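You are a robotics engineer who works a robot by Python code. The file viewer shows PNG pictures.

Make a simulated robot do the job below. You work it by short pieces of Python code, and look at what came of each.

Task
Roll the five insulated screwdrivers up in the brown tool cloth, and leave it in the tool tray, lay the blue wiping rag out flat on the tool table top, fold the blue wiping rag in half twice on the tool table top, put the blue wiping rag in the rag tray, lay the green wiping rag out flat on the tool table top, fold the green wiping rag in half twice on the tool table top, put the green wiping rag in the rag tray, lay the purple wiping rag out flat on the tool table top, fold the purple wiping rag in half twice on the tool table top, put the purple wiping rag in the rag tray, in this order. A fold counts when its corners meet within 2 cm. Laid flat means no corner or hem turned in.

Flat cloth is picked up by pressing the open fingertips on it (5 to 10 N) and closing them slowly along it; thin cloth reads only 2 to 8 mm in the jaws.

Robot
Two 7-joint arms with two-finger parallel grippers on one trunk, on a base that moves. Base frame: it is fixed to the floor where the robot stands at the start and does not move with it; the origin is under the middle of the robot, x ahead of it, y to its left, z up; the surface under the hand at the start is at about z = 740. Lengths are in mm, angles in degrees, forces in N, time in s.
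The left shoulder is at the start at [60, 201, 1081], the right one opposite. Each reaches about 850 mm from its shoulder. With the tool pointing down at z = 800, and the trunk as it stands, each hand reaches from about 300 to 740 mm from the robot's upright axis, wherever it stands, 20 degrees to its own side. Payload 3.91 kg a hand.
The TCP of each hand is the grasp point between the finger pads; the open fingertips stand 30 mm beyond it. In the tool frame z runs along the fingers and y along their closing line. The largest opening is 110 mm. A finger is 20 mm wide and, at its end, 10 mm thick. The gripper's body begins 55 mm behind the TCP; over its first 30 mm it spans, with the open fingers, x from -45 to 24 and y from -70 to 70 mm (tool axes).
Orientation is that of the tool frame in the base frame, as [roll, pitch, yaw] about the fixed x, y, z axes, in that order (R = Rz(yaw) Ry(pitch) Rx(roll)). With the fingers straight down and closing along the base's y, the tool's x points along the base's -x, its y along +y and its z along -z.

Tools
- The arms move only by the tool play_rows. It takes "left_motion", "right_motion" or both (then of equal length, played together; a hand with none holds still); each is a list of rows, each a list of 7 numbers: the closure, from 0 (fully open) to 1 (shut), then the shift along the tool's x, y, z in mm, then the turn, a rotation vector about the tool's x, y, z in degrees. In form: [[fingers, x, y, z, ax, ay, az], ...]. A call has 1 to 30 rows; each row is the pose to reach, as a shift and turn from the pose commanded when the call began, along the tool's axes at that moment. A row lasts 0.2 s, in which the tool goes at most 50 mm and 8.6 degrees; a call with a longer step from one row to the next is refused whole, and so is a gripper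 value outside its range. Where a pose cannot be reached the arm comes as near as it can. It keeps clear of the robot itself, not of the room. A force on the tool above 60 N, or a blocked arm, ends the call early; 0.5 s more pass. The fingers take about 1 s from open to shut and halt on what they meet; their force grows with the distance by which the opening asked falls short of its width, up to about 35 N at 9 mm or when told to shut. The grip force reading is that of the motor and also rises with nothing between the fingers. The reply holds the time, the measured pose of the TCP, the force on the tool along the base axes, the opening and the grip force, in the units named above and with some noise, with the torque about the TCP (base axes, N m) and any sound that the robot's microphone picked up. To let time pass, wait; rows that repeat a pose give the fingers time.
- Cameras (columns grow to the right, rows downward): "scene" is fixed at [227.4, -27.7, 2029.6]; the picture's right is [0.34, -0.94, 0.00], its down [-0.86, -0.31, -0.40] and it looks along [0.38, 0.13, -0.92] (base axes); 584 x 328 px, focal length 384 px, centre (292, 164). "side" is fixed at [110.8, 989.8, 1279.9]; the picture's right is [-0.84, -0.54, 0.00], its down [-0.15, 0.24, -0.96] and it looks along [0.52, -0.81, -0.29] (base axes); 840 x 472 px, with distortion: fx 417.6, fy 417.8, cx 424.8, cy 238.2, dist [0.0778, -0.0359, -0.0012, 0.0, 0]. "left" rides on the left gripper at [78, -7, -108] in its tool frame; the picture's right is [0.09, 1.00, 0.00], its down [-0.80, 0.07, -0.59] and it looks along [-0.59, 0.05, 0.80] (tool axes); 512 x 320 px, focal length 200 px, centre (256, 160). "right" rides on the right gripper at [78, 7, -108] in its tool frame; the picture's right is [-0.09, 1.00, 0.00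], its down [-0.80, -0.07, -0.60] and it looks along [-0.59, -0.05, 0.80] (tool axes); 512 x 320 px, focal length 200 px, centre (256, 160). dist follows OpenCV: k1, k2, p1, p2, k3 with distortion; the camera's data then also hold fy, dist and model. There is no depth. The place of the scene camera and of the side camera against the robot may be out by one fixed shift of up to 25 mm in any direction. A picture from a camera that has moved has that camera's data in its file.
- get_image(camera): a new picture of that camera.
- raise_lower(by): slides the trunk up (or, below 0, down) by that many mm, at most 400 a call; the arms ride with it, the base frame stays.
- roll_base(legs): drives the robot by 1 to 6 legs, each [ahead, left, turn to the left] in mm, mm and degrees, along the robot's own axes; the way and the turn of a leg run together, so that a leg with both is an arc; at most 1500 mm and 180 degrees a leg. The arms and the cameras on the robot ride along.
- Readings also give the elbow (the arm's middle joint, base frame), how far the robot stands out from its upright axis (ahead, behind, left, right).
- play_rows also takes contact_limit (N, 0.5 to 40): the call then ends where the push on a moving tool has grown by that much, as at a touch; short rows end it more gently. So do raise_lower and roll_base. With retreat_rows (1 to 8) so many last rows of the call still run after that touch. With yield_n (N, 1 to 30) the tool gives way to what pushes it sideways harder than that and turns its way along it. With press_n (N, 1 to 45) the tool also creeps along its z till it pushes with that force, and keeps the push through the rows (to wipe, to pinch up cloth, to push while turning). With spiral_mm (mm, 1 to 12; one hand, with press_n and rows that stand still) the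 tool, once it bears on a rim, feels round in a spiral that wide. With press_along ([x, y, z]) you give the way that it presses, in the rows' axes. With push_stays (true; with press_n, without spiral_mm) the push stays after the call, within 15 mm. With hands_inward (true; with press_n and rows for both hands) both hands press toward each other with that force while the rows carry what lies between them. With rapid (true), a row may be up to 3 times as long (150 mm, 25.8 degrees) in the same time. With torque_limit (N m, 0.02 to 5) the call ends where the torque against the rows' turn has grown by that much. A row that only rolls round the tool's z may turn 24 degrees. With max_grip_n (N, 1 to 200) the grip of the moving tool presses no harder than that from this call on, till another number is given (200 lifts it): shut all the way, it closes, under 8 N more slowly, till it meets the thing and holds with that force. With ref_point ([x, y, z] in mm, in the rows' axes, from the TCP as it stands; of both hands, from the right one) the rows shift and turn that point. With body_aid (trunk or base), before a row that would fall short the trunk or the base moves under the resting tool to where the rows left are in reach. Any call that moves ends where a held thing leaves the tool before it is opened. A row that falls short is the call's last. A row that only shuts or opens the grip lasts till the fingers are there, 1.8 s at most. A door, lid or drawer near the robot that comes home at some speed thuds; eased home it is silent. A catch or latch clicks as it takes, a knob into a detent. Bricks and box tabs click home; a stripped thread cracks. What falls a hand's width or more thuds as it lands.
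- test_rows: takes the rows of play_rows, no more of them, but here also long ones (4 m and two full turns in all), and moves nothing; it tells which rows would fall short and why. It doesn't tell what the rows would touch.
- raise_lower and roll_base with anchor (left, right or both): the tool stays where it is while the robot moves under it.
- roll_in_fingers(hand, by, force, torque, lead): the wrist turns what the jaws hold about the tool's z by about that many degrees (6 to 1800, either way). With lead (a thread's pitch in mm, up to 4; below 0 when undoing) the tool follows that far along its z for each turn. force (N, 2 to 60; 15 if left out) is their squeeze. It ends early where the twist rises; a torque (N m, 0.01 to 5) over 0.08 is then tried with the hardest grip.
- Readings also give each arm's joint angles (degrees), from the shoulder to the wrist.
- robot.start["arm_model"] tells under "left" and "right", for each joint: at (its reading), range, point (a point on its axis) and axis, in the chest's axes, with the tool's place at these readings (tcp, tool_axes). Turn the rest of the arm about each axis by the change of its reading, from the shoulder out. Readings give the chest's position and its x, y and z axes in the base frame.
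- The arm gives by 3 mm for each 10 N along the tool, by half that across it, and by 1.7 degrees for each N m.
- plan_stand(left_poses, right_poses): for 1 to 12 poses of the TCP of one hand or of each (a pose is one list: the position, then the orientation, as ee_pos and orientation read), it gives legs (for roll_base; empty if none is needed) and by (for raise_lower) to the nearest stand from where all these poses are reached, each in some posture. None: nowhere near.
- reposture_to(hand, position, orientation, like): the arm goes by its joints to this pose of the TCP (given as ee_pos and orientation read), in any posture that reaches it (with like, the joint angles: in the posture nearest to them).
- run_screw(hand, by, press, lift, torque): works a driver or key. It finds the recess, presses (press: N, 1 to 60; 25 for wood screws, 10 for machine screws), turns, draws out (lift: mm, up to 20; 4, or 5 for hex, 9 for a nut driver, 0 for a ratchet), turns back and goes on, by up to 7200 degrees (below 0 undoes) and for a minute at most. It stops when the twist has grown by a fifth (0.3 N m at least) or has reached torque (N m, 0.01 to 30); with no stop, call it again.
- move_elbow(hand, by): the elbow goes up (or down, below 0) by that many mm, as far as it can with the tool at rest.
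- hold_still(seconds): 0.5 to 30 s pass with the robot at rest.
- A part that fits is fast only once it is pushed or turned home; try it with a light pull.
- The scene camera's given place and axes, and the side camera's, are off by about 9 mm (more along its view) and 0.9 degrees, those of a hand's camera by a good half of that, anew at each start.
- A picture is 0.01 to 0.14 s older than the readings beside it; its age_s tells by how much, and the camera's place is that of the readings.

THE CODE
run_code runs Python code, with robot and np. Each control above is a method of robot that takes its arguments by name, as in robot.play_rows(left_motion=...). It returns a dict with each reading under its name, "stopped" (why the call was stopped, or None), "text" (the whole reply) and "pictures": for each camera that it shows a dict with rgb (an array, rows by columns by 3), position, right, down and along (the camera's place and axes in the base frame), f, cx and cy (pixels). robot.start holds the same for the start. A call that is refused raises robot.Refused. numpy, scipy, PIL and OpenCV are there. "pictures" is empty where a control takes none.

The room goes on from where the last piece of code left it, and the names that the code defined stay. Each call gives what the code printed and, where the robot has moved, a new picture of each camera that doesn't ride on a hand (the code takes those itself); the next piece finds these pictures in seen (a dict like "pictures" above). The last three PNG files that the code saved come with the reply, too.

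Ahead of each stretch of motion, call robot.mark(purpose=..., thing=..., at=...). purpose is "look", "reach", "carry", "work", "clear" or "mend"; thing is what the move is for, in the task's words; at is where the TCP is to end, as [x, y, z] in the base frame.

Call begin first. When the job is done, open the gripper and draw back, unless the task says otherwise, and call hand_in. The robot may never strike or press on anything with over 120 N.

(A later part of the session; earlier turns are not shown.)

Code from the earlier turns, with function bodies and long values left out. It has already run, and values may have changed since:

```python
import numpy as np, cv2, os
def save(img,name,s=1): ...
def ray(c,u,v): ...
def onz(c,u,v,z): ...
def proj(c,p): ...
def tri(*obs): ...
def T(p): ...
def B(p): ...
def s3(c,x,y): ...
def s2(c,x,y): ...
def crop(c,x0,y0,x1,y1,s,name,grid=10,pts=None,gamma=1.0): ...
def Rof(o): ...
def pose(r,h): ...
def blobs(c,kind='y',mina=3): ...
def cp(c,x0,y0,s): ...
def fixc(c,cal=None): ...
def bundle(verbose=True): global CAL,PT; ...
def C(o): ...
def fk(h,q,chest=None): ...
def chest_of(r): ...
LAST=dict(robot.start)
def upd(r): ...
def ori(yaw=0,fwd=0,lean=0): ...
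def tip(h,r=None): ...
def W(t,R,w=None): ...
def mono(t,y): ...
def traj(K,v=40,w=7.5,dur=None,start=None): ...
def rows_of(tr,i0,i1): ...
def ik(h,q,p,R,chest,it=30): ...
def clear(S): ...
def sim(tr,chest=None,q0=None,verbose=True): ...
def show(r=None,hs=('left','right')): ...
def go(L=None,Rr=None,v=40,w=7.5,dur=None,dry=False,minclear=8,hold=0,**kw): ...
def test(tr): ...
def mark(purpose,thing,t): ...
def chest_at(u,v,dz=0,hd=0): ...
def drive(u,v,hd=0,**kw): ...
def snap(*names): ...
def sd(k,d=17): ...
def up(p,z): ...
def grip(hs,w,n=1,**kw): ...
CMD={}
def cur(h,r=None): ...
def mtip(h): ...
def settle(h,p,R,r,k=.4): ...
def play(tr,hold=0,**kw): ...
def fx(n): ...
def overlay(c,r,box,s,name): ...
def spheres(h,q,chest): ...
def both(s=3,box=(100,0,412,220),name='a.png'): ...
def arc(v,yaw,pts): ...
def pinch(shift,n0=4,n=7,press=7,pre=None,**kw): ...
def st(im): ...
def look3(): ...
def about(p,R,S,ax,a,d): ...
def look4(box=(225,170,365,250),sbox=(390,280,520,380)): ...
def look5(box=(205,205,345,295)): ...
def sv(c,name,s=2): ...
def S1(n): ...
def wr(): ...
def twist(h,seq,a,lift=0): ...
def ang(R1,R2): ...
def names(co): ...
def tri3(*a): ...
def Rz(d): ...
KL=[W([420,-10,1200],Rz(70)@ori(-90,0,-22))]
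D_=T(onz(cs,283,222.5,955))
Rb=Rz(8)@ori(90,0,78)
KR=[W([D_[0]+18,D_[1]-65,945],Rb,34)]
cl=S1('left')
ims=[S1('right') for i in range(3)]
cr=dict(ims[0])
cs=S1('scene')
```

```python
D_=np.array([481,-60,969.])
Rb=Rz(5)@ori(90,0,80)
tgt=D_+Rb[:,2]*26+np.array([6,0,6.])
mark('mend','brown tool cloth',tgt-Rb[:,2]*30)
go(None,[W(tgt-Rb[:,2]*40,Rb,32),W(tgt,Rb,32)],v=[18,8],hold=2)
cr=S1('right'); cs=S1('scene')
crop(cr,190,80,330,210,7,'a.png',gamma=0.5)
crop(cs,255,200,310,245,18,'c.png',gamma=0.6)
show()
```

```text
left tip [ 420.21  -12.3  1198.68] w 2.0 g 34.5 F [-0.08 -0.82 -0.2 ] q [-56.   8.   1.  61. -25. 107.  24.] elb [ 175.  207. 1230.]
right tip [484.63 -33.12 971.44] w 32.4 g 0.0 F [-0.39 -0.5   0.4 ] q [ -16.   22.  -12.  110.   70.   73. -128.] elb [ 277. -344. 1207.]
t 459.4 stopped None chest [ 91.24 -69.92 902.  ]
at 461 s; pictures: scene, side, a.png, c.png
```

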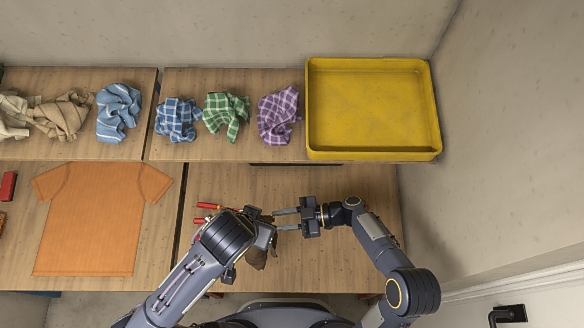

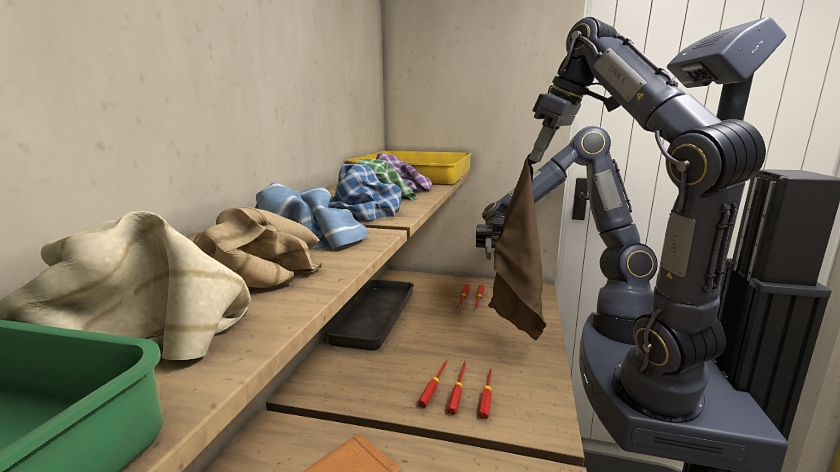

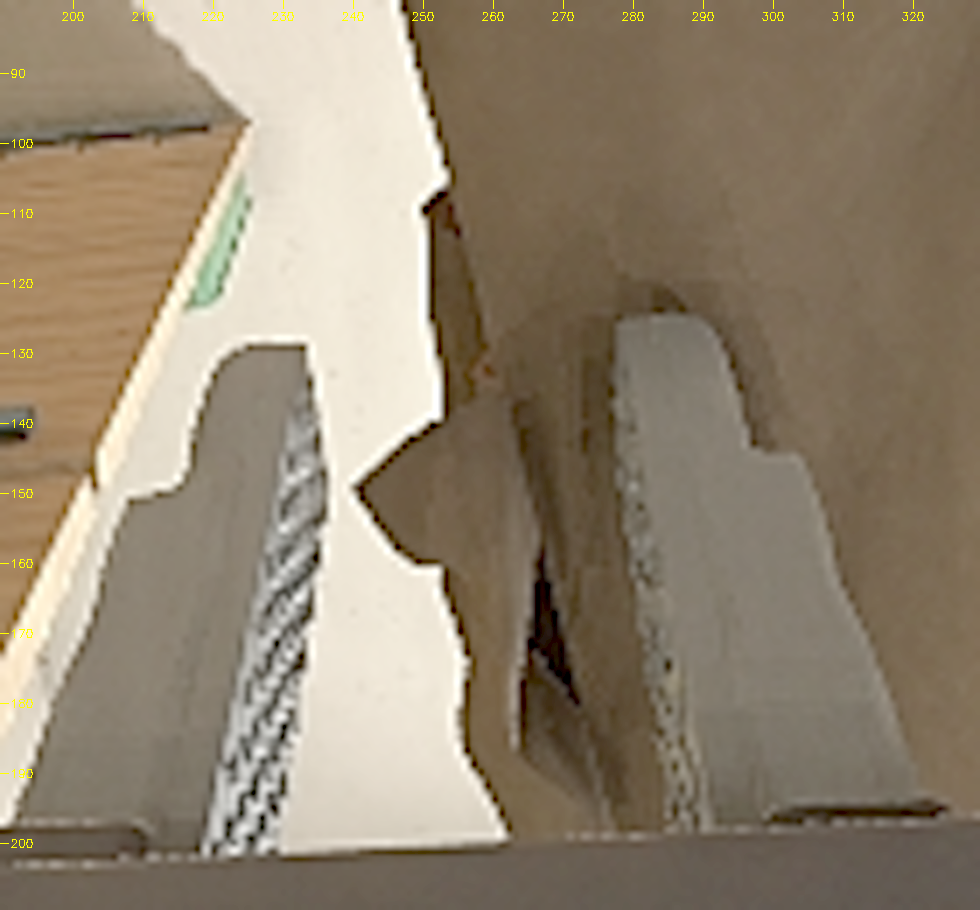

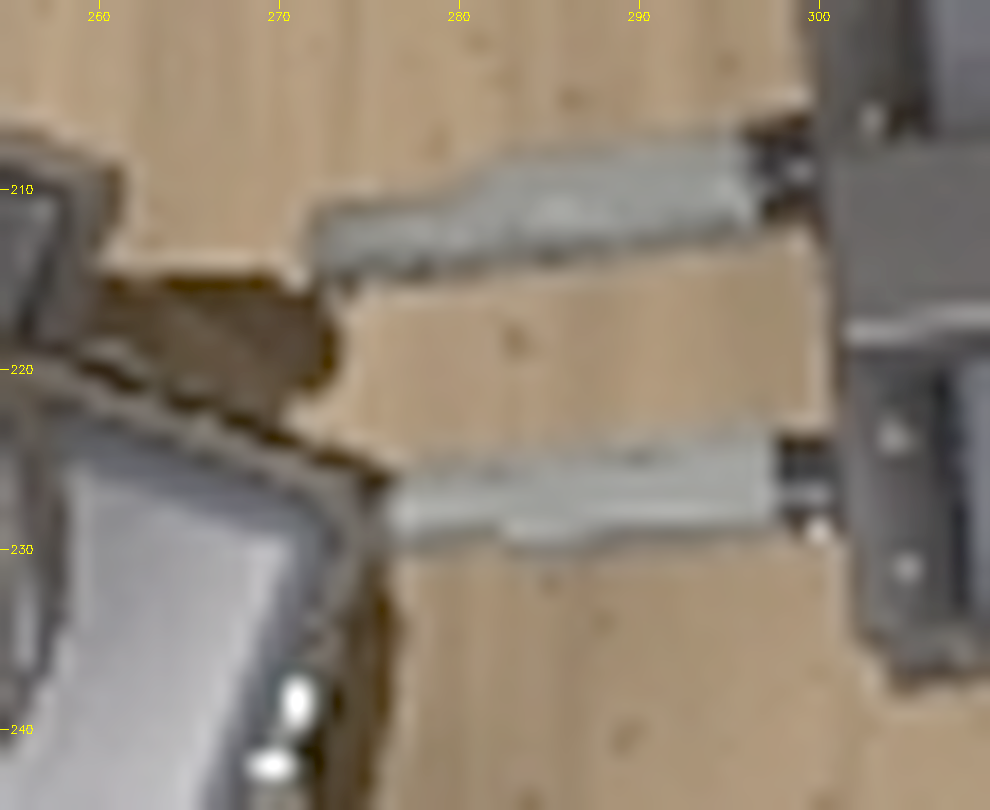

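```python
CMD['left']=cur('left',LAST); CMD['right']=cur('right',LAST)
Rb=Rz(0)@ori(90,0,80)
KL=[W([420,-12,1199],Rz(62)@ori(-90,0,-22)),W([425,-12,1199],Rz(5)@ori(-90,0,-22))]
KR=[W([480,-110,970],Rz(5)@ori(90,0,80),30),W([408,-145,968],Rb,26)]
go(KL,KR,v=22,w=6,dry=True)
mark('mend','brown tool cloth',KR[-1][0])
go(KL,KR,v=22,w=6,hold=8)
show()
cr=S1('right'); cs=S1('scene'); cl=S1('left')
crop(cr,190,80,330,210,7,'a.png',gamma=0.5)
crop(cs,245,210,325,275,14,'c.png',gamma=0.6)
```

```text
sim left rows 15 clear (163, 'upper-table', 0) ikerr 0.2 q [-40.  12.   1.  52.   0. 113. -45.] elbow [ 204.  201. 1227.]
 sim right rows 15 clear (48, 'fore-wallR', 14) ikerr 0.2 q [  -6.    4.  -20.  126.   59.   82. -132.] elbow [ 177. -385. 1218.]
 arms (229, 'body/upper', 0)
left tip [ 425.14  -12.07 1201.19] w 2.0 g 34.9 F [-0.42 -0.28  0.3 ] q [-39.  13.   2.  52.   0. 113. -44.] elb [ 206.  200. 1228.]
right tip [ 407.86 -145.46  966.59] w 26.3 g 0.1 F [-0.05 -1.04 -0.6 ] q [  -4.    4.  -19.  126.   60.   82. -132.] elb [ 176. -383. 1216.]
t 466.2 stopped None chest [ 91.21 -70.02 902.  ]
at 467 s; pictures: scene, side, a.png, c.png
```

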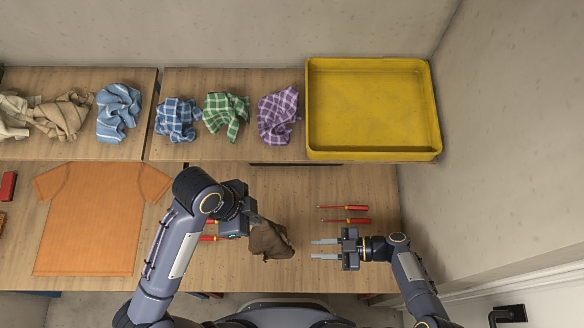

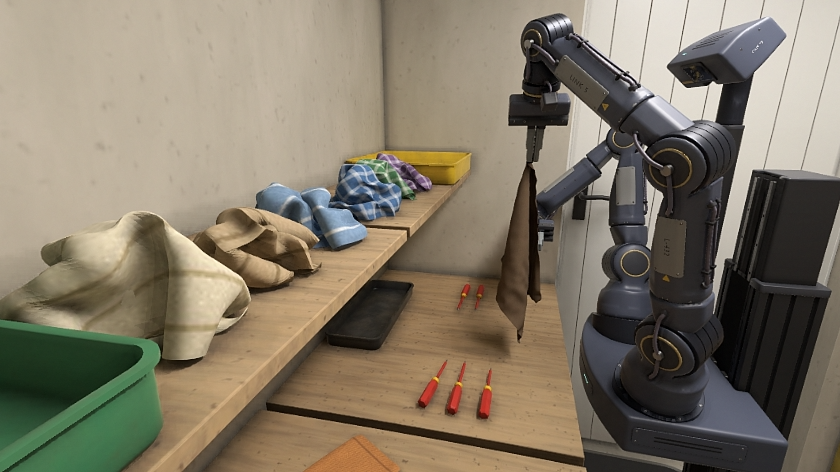

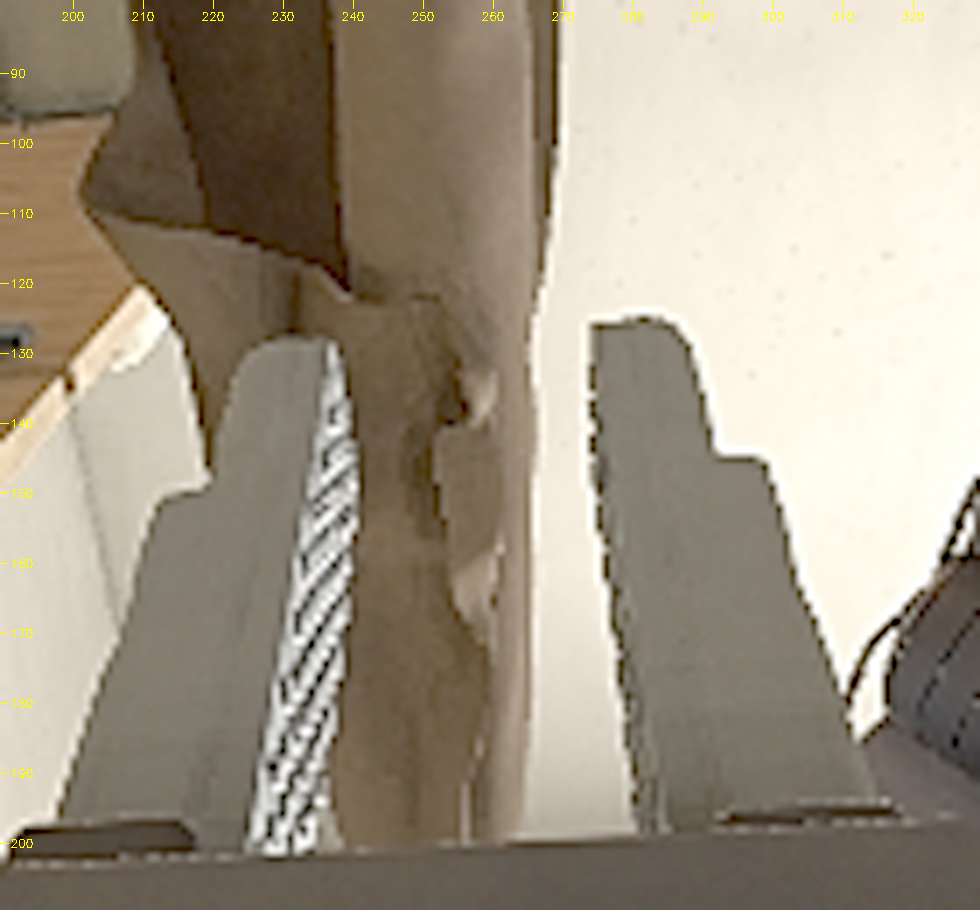

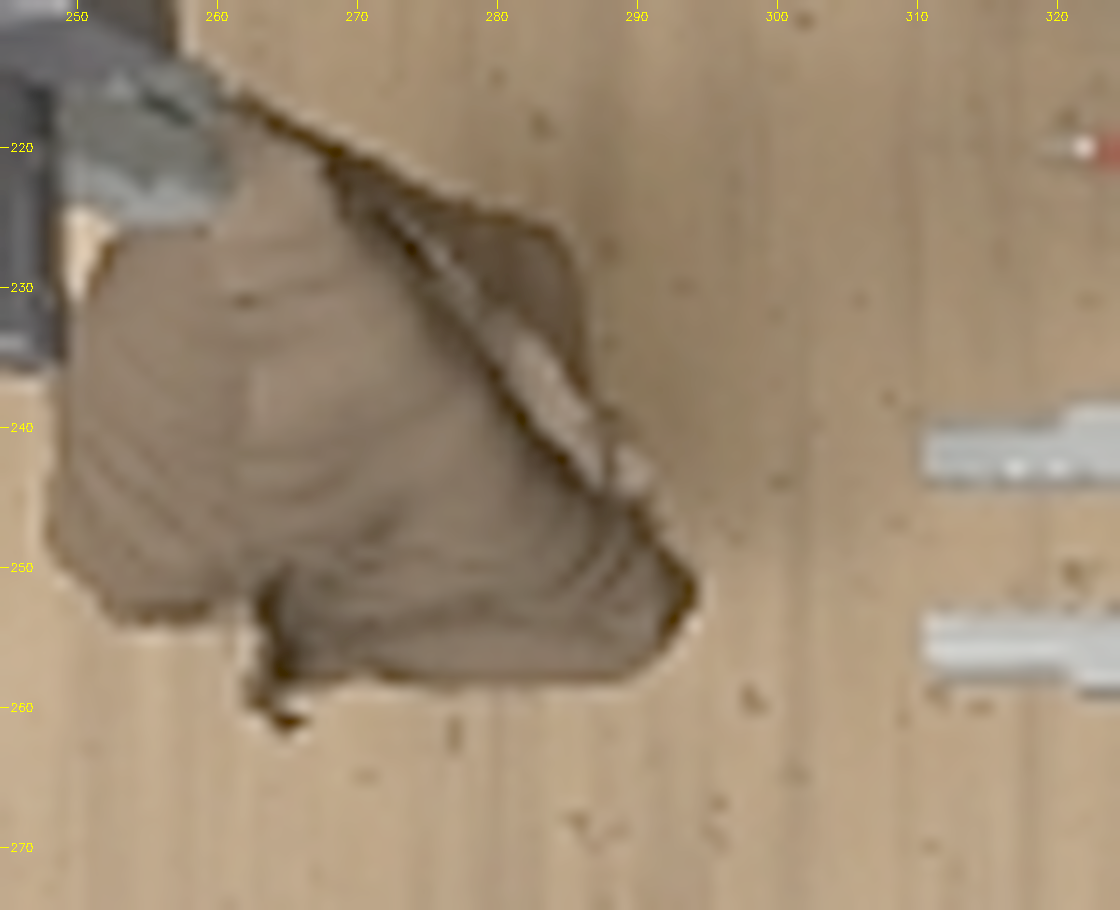

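```python
cr=S1('right'); cs=S1('scene')
crop(cr,220,110,290,190,11,'a.png',gamma=0.5)
crop(cs,270,225,305,260,25,'c.png',gamma=0.6)
D_=tri3((cr,253,148),(cs,291,243)); print(D_,tri((cr,253,148),(cs,291,243))[1])
```

```text
[ 414.83  -88.9  1000.15] [0.7, 0.7]
at 467 s; pictures: a.png, c.png
```

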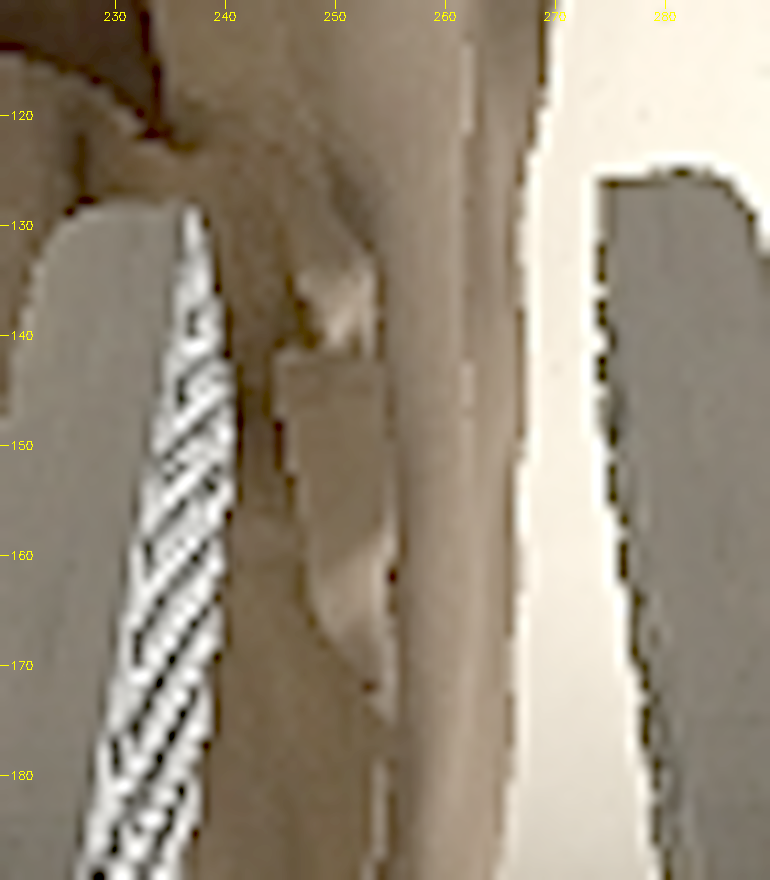

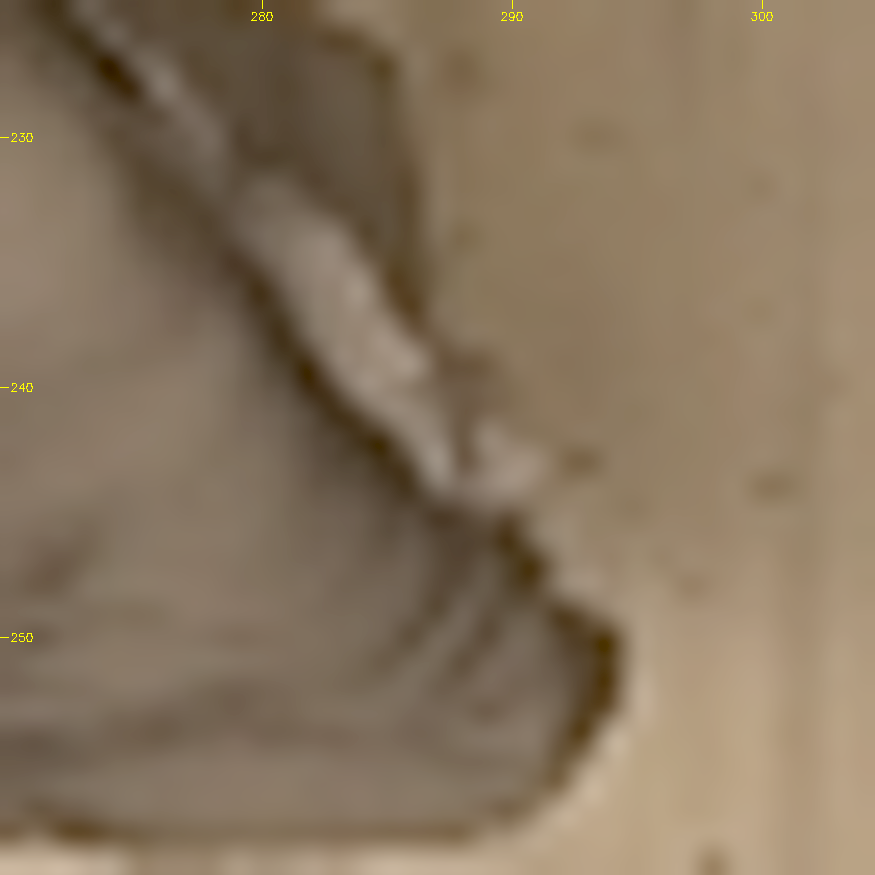

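```python
D_=np.array([416,-89,995.])
tgt=D_+Rb[:,2]*19+np.array([0,0,2.])
mark('mend','brown tool cloth',tgt-Rb[:,2]*30)
go(None,[W(tgt-Rb[:,2]*30,Rb,28),W(tgt,Rb,28)],v=[14,7],hold=1)
cr=S1('right'); crop(cr,200,90,320,210,7,'a.png',gamma=0.5)
go(None,[W(tgt+Rb[:,2]*4,Rb,0.8)],dur=[4],hold=3)
show()
cr=S1('right'); cs=S1('scene')
crop(cr,200,90,320,210,7,'b.png',gamma=0.5)
crop(cs,265,220,315,265,18,'c.png',gamma=0.6)
```

```text
left tip [ 425.08  -11.94 1201.19] w 2.0 g 34.5 F [ 0.38 -0.13 -1.1 ] q [-39.  13.   2.  52.   0. 113. -44.] elb [ 206.  200. 1228.]
right tip [415.72 -68.19 992.19] w 2.1 g 3.3 F [0.19 0.25 0.4 ] q [ -13.    5.  -10.  126.   69.   69. -126.] elb [ 182. -381. 1218.]
t 477.7 stopped None chest [ 91.12 -69.98 902.  ]
at 478 s; pictures: scene, side, a.png, b.png, c.png
```

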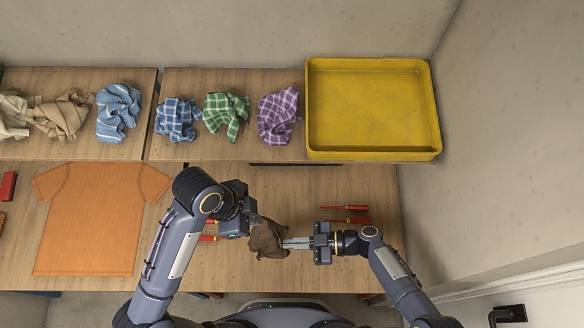

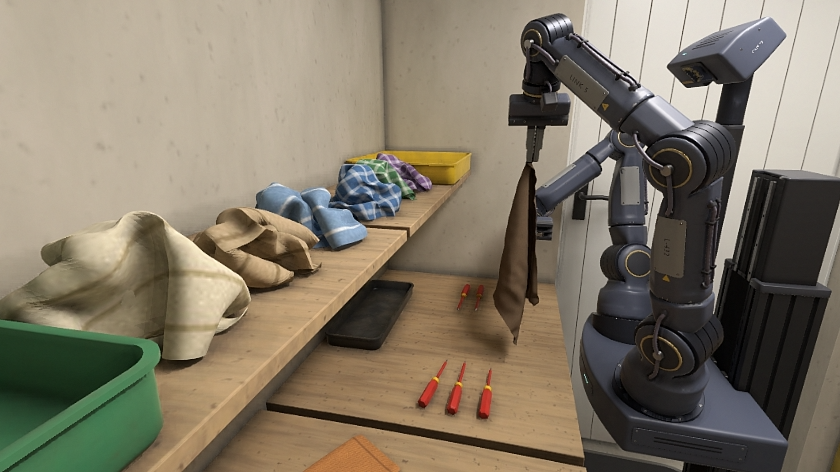

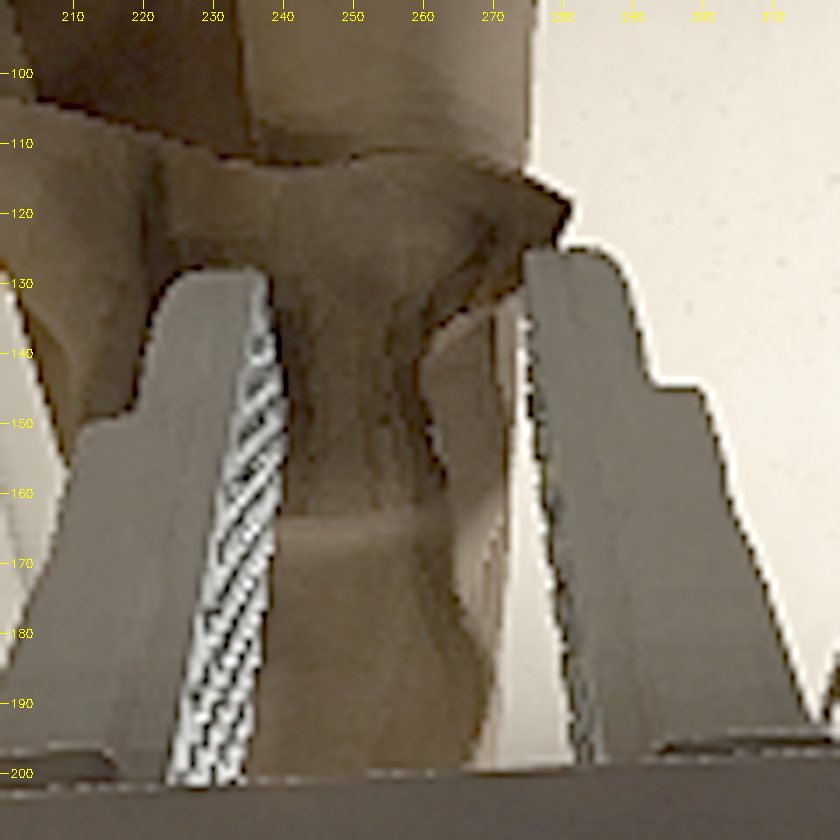

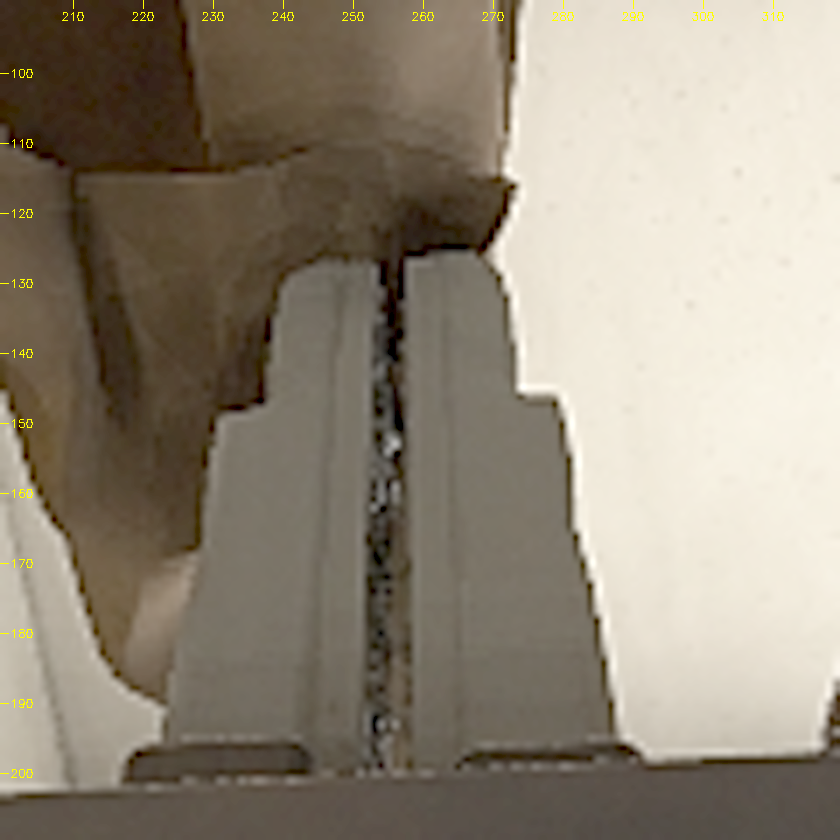

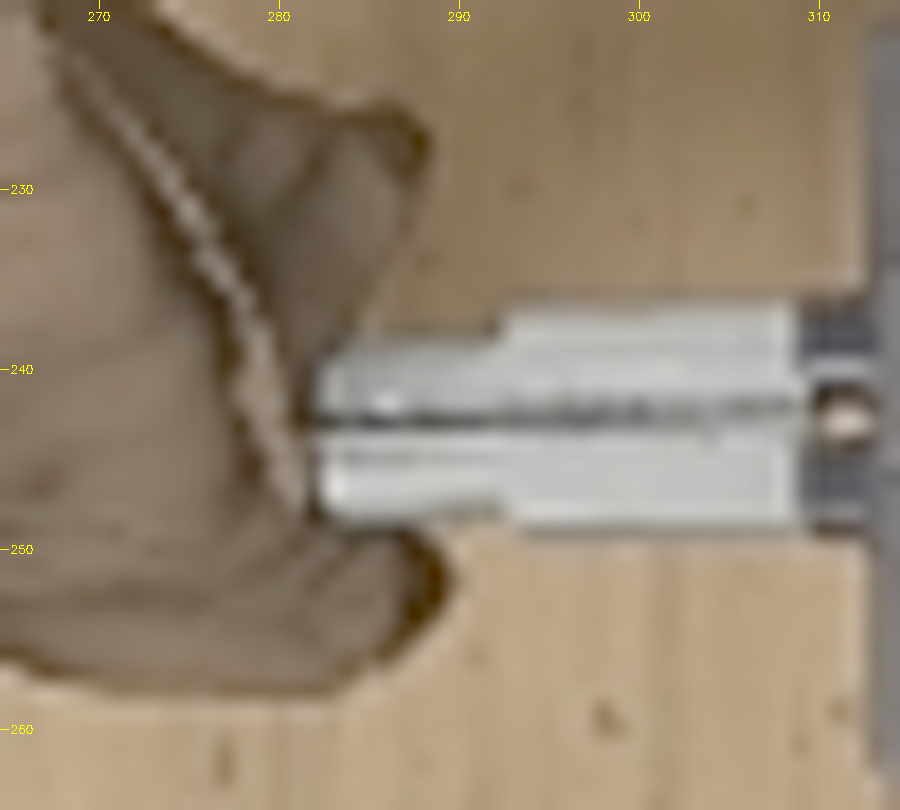

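```python
CMD['left']=cur('left',LAST); CMD['right']=cur('right',LAST)
grip(['right'],0,1)
KL=[W([412,20,1185],ori(-90,0,-20)),W([392,50,1155],ori(-90,0,-18)),W([380,62,1125],ori(-90,0,-15))]
KR=[W([408,-100,1015],ori(90,0,62)),W([392,-145,1065],ori(90,0,40)),W([380,-163,1125],ori(90,0,15))]
go(KL,KR,v=22,dry=True)
mark('mend','brown tool cloth',[380,-171,1154])
go(KL,KR,v=22,hold=4)
show()
cl=S1('left'); cr=S1('right'); cd=S1('side'); cs=S1('scene')
crop(cl,130,0,390,220,4,'a.png',gamma=0.7)
crop(cs,215,215,345,295,9,'b.png',gamma=0.6)
crop(cd,460,150,620,370,5,'c.png',gamma=0.7)
```

```text
sim left rows 11 clear (163, 'upper-table', 0) ikerr 0.3 q [-35.  -3.   1.  78.  -4. 108. -56.] elbow [ 134.  256. 1215.]
 sim right rows 11 clear (81, 'fore-wallR', 0) ikerr 0.0 q [-26.  -0.  15.  77.  -4. 106. -50.] elbow [ 151. -388. 1218.]
 arms (200, 'body/body', 11)
STOPPED stopped in row 5 (right hand): the held thing left the tool; the commanded pose is now the measured one
TEXT ['stopped in row 5 (right hand): the held thing left the tool; the commanded pose is now the measured one']
left tip [ 410.62   23.38 1180.81] w 2.0 g 35.1 F [-0.03 -0.09 -0.5 ] q [-36.   7.   2.  59.  -0. 114. -53.] elb [ 183.  224. 1226.]
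right tip [ 404.94 -102.88 1017.99] w 1.2 g 0.0 F [-0.54 -0.02  0.3 ] q [-17.  -6.  -6. 116.  42.  68. -95.] elb [ 117. -396. 1212.]
t 484.3 stopped stopped in row 5 (right hand): the held thing left the tool; the commanded pose is now the measured one chest [ 91.12 -69.98 902.  ]
at 487 s; pictures: scene, side, a.png, b.png, c.png
```

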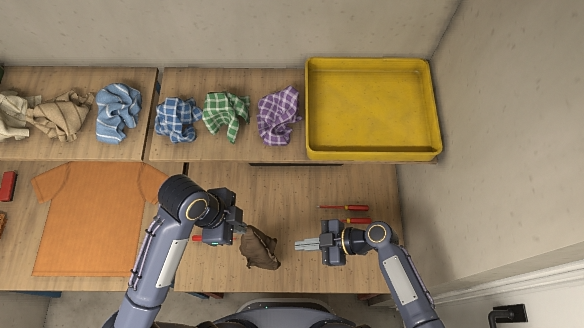

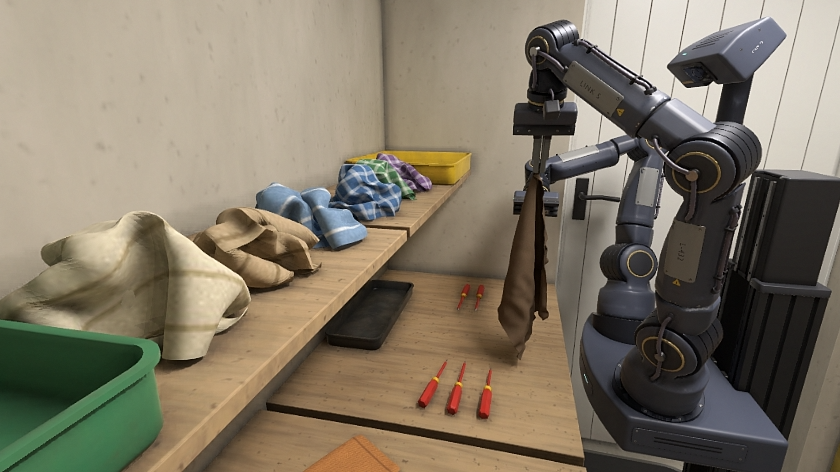

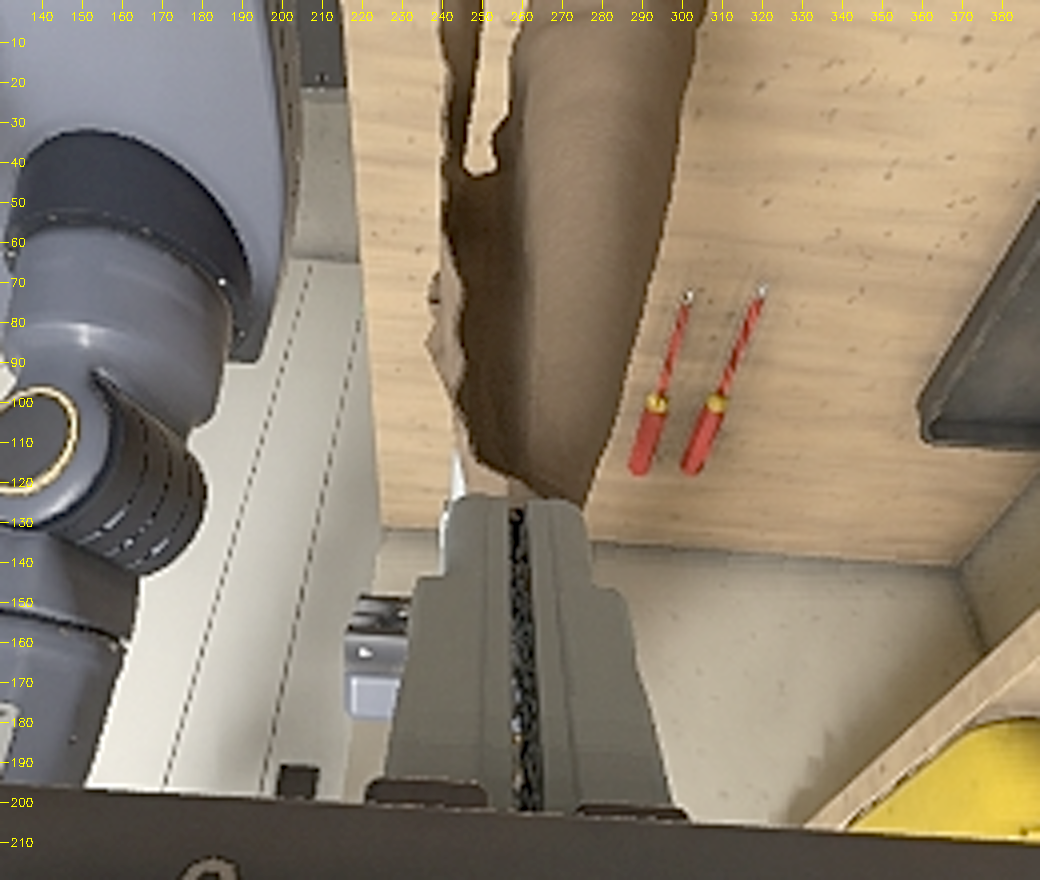

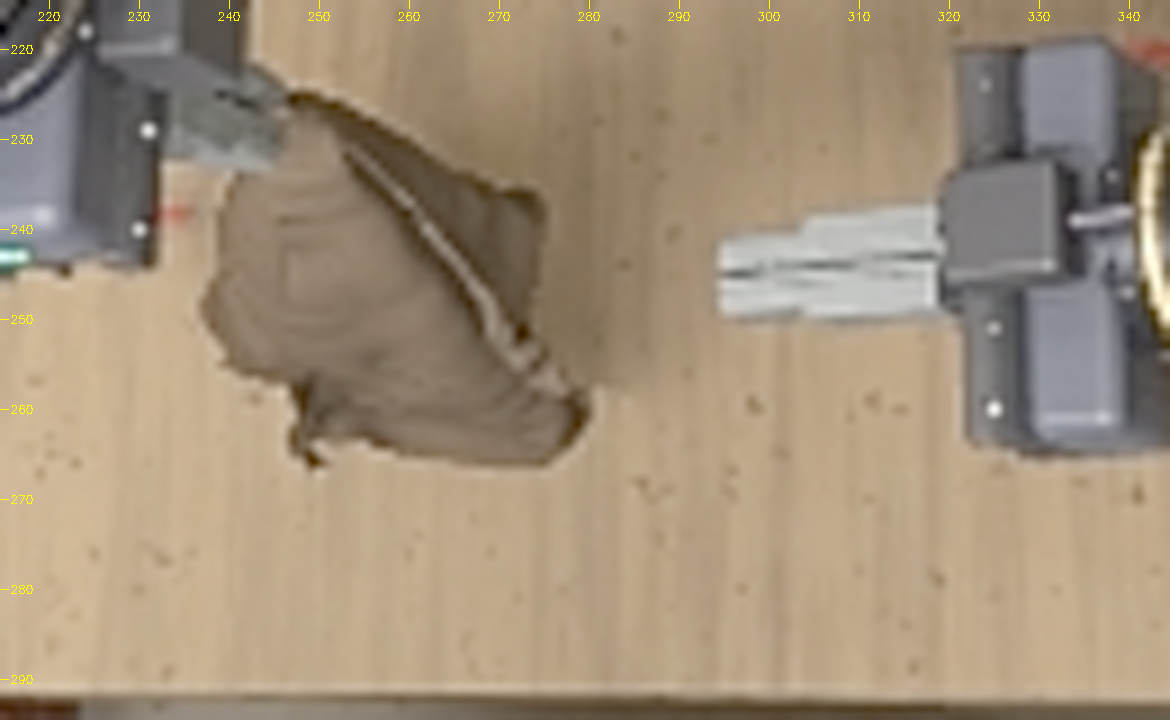

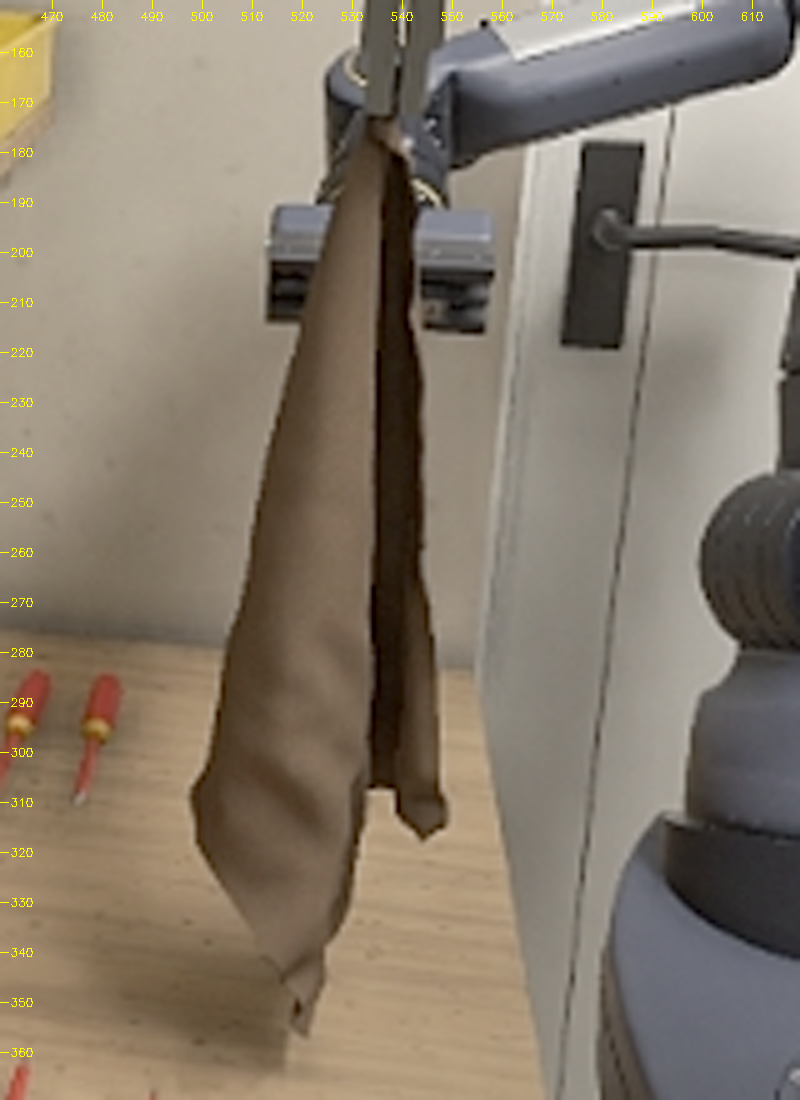

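```python
CMD['left']=cur('left',LAST); CMD['right']=cur('right',LAST)
D_=T(onz(cs,277,257,950)); print(D_)
Rb=Rz(-10)@ori(90,0,80)
mark('mend','brown tool cloth',[D_[0]-8,D_[1]-85,945])
go(None,[W([D_[0]-6,D_[1]-55,938],Rb,34)],v=22,w=6,hold=3)
show()
cr=S1('right'); cs=S1('scene')
crop(cr,190,80,330,210,7,'a.png',gamma=0.5)
crop(cs,245,225,305,280,16,'c.png',gamma=0.6)
```

```text
[386.24 -50.09 950.  ]
left tip [ 410.53   23.46 1180.83] w 2.0 g 35.1 F [ 0.63 -0.33 -0.4 ] q [-36.   7.   2.  59.  -0. 114. -53.] elb [ 183.  224. 1226.]
right tip [ 381.47 -106.56  936.29] w 33.8 g 0.1 F [ 0.36  0.4  -0.3 ] q [  -9.   -0.  -20.  142.   72.   66. -142.] elb [ 150. -388. 1219.]
t 489.2 stopped None chest [ 91.02 -69.95 902.  ]
at 491 s; pictures: scene, side, a.png, c.png
```

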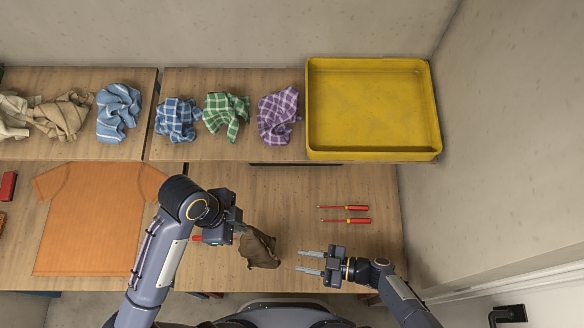

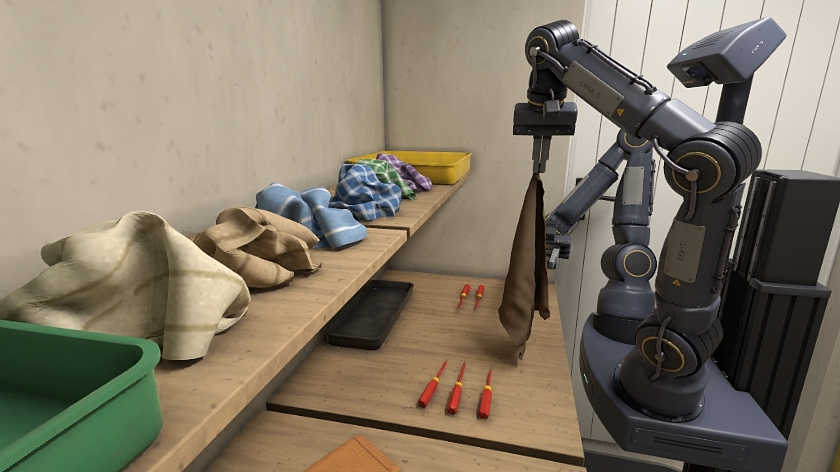

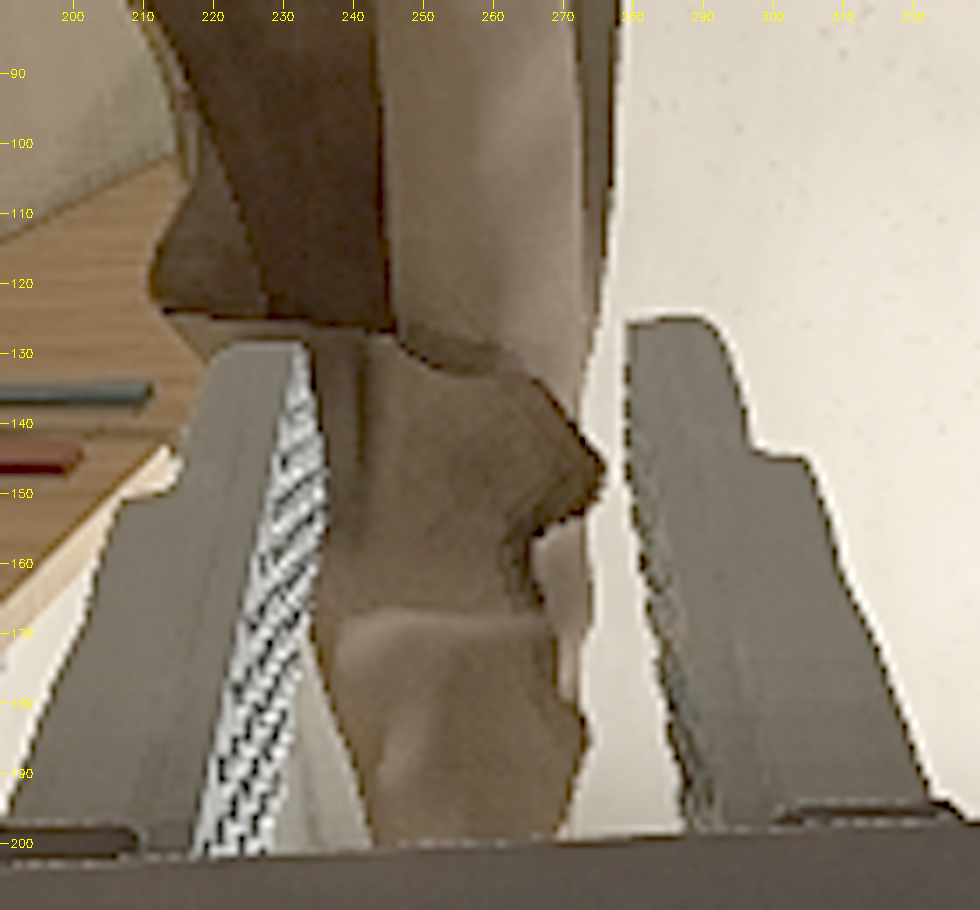

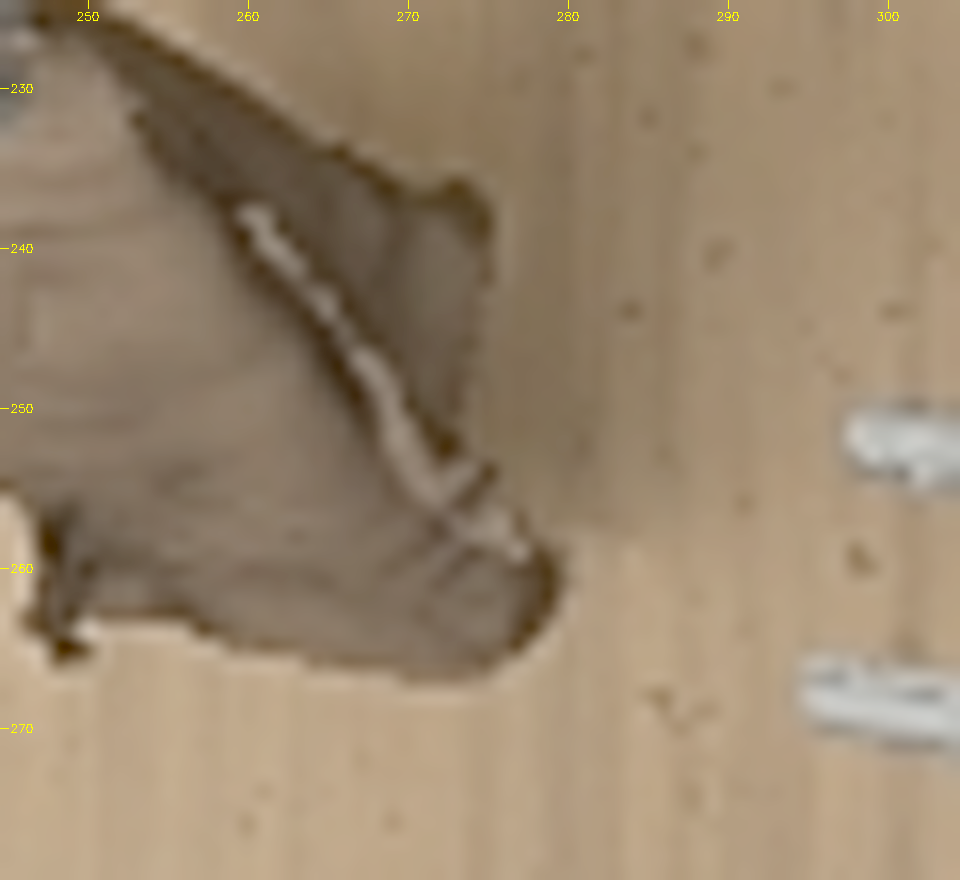

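```python
D_=tri3((cr,276,146),(cs,277,259)); print(D_,tri((cr,276,146),(cs,277,259))[1])
tl=tip('left'); Rl0=CMD['left'][1]
D2=tl+Rz(28)@(D_-tl); print(D2)
Rb=Rz(-12)@ori(90,0,82)
mark('mend','brown tool cloth',D2-Rb[:,2]*70)
go([W(tl,Rz(28)@Rl0)],[W(D2-Rb[:,2]*40+np.array([0,0,-4]),Rb,34)],v=12,w=3.5,hold=8)
show()
cr=S1('right'); cs=S1('scene')
crop(cr,190,80,330,210,7,'a.png',gamma=0.5)
crop(cs,245,215,305,270,16,'c.png',gamma=0.6)
```

```text
[375.69 -50.49 967.14] [2.2, 2.2]
[414.45 -58.24 967.14]
left tip [ 411.4    23.68 1181.81] w 2.0 g 35.3 F [ 0.45  0.37 -0.8 ] q [-40.   3.   3.  65.  -8. 107. -24.] elb [ 162.  238. 1224.]
right tip [407.87 -96.2  966.62] w 33.8 g 0.1 F [ 0.09 -0.35  0.8 ] q [ -12.   -1.  -16.  138.   76.   64. -136.] elb [ 148. -384. 1218.]
t 494.8 stopped None chest [ 91.02 -69.95 902.  ]
at 496 s; pictures: scene, side, a.png, c.png
```

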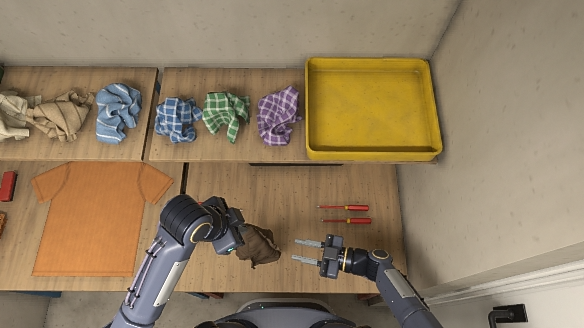

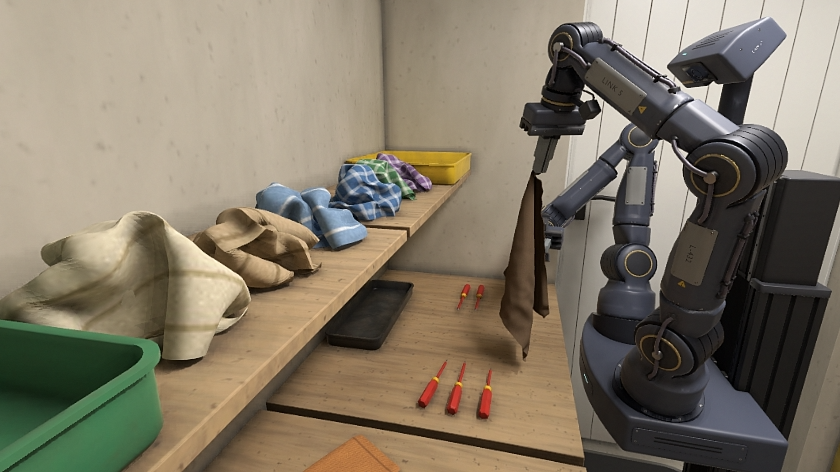

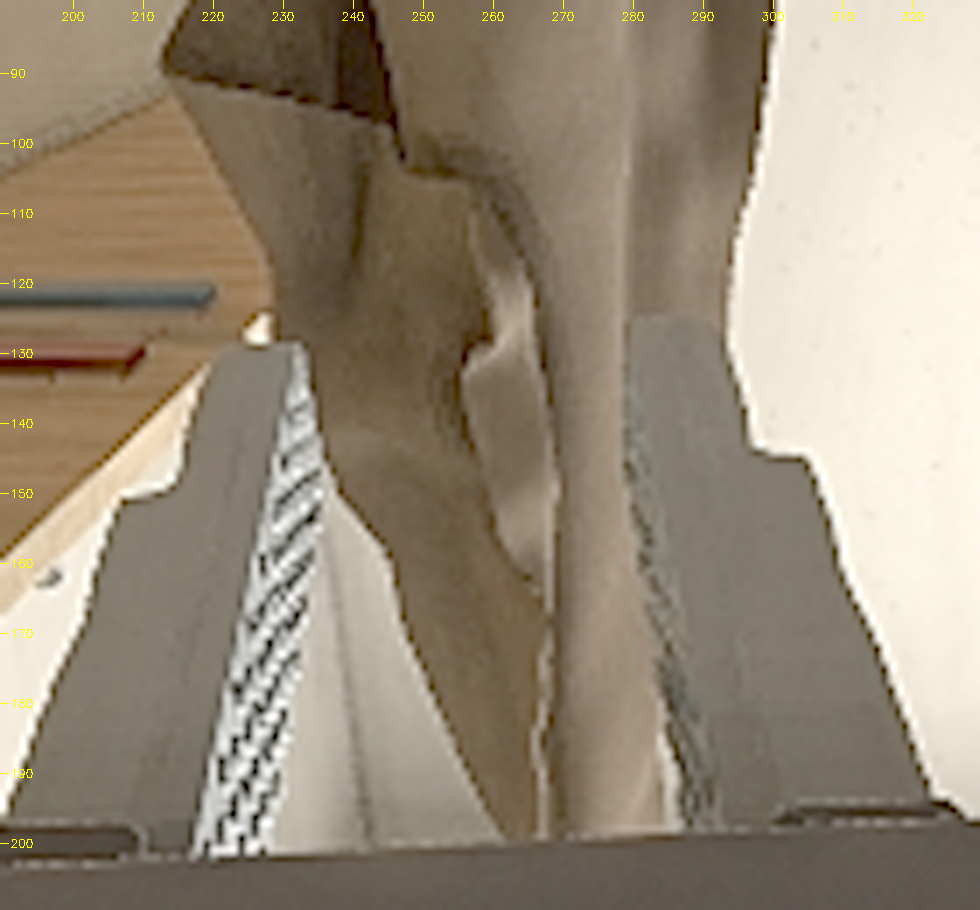

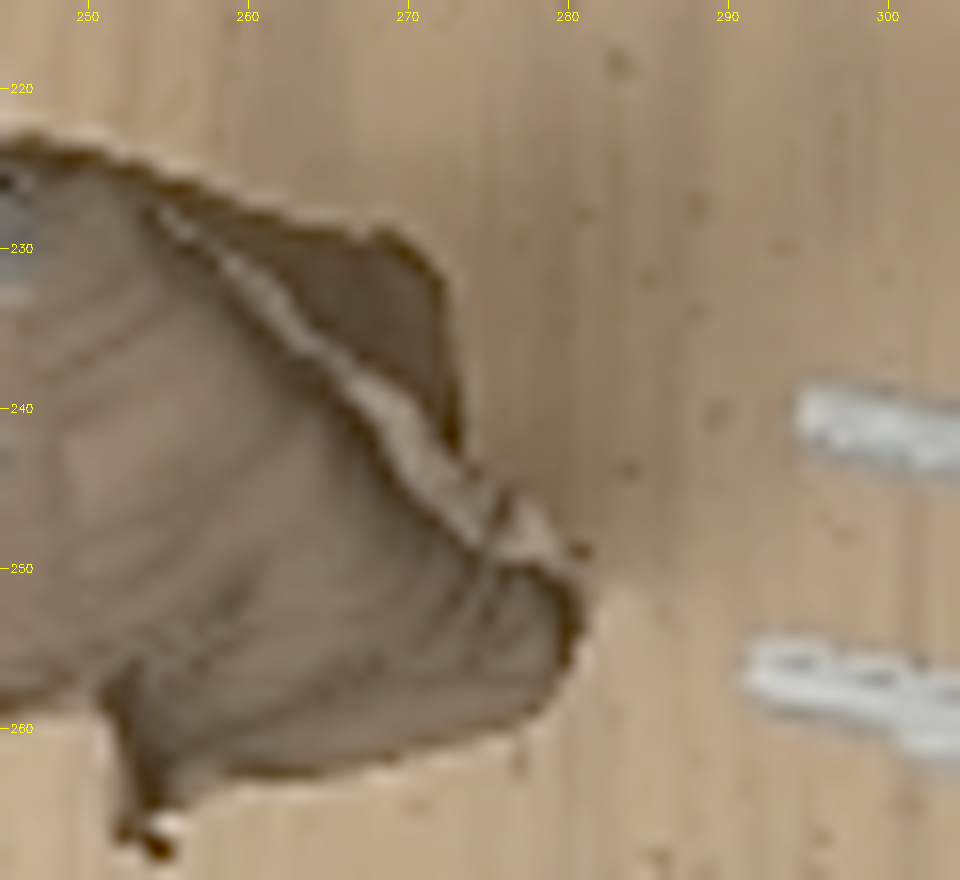

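```python
D_=tri3((cr,260,122),(cs,279,248)); print(D_,tri((cr,260,122),(cs,279,248))[1])
tgt=D_+Rb[:,2]*27+np.array([1,0,4.])
mark('mend','brown tool cloth',tgt-Rb[:,2]*30)
go(None,[W(tgt-Rb[:,2]*32,Rb,24),W(tgt,Rb,24)],v=[14,8])
cr=S1('right'); crop(cr,200,90,320,210,7,'a.png',gamma=0.5)
cs=S1('scene'); crop(cs,250,220,300,265,18,'c.png',gamma=0.6)
```

```text
[409.69 -56.03 966.08] [1.4, 1.4]
at 499 s; pictures: scene, side, a.png, c.png
```

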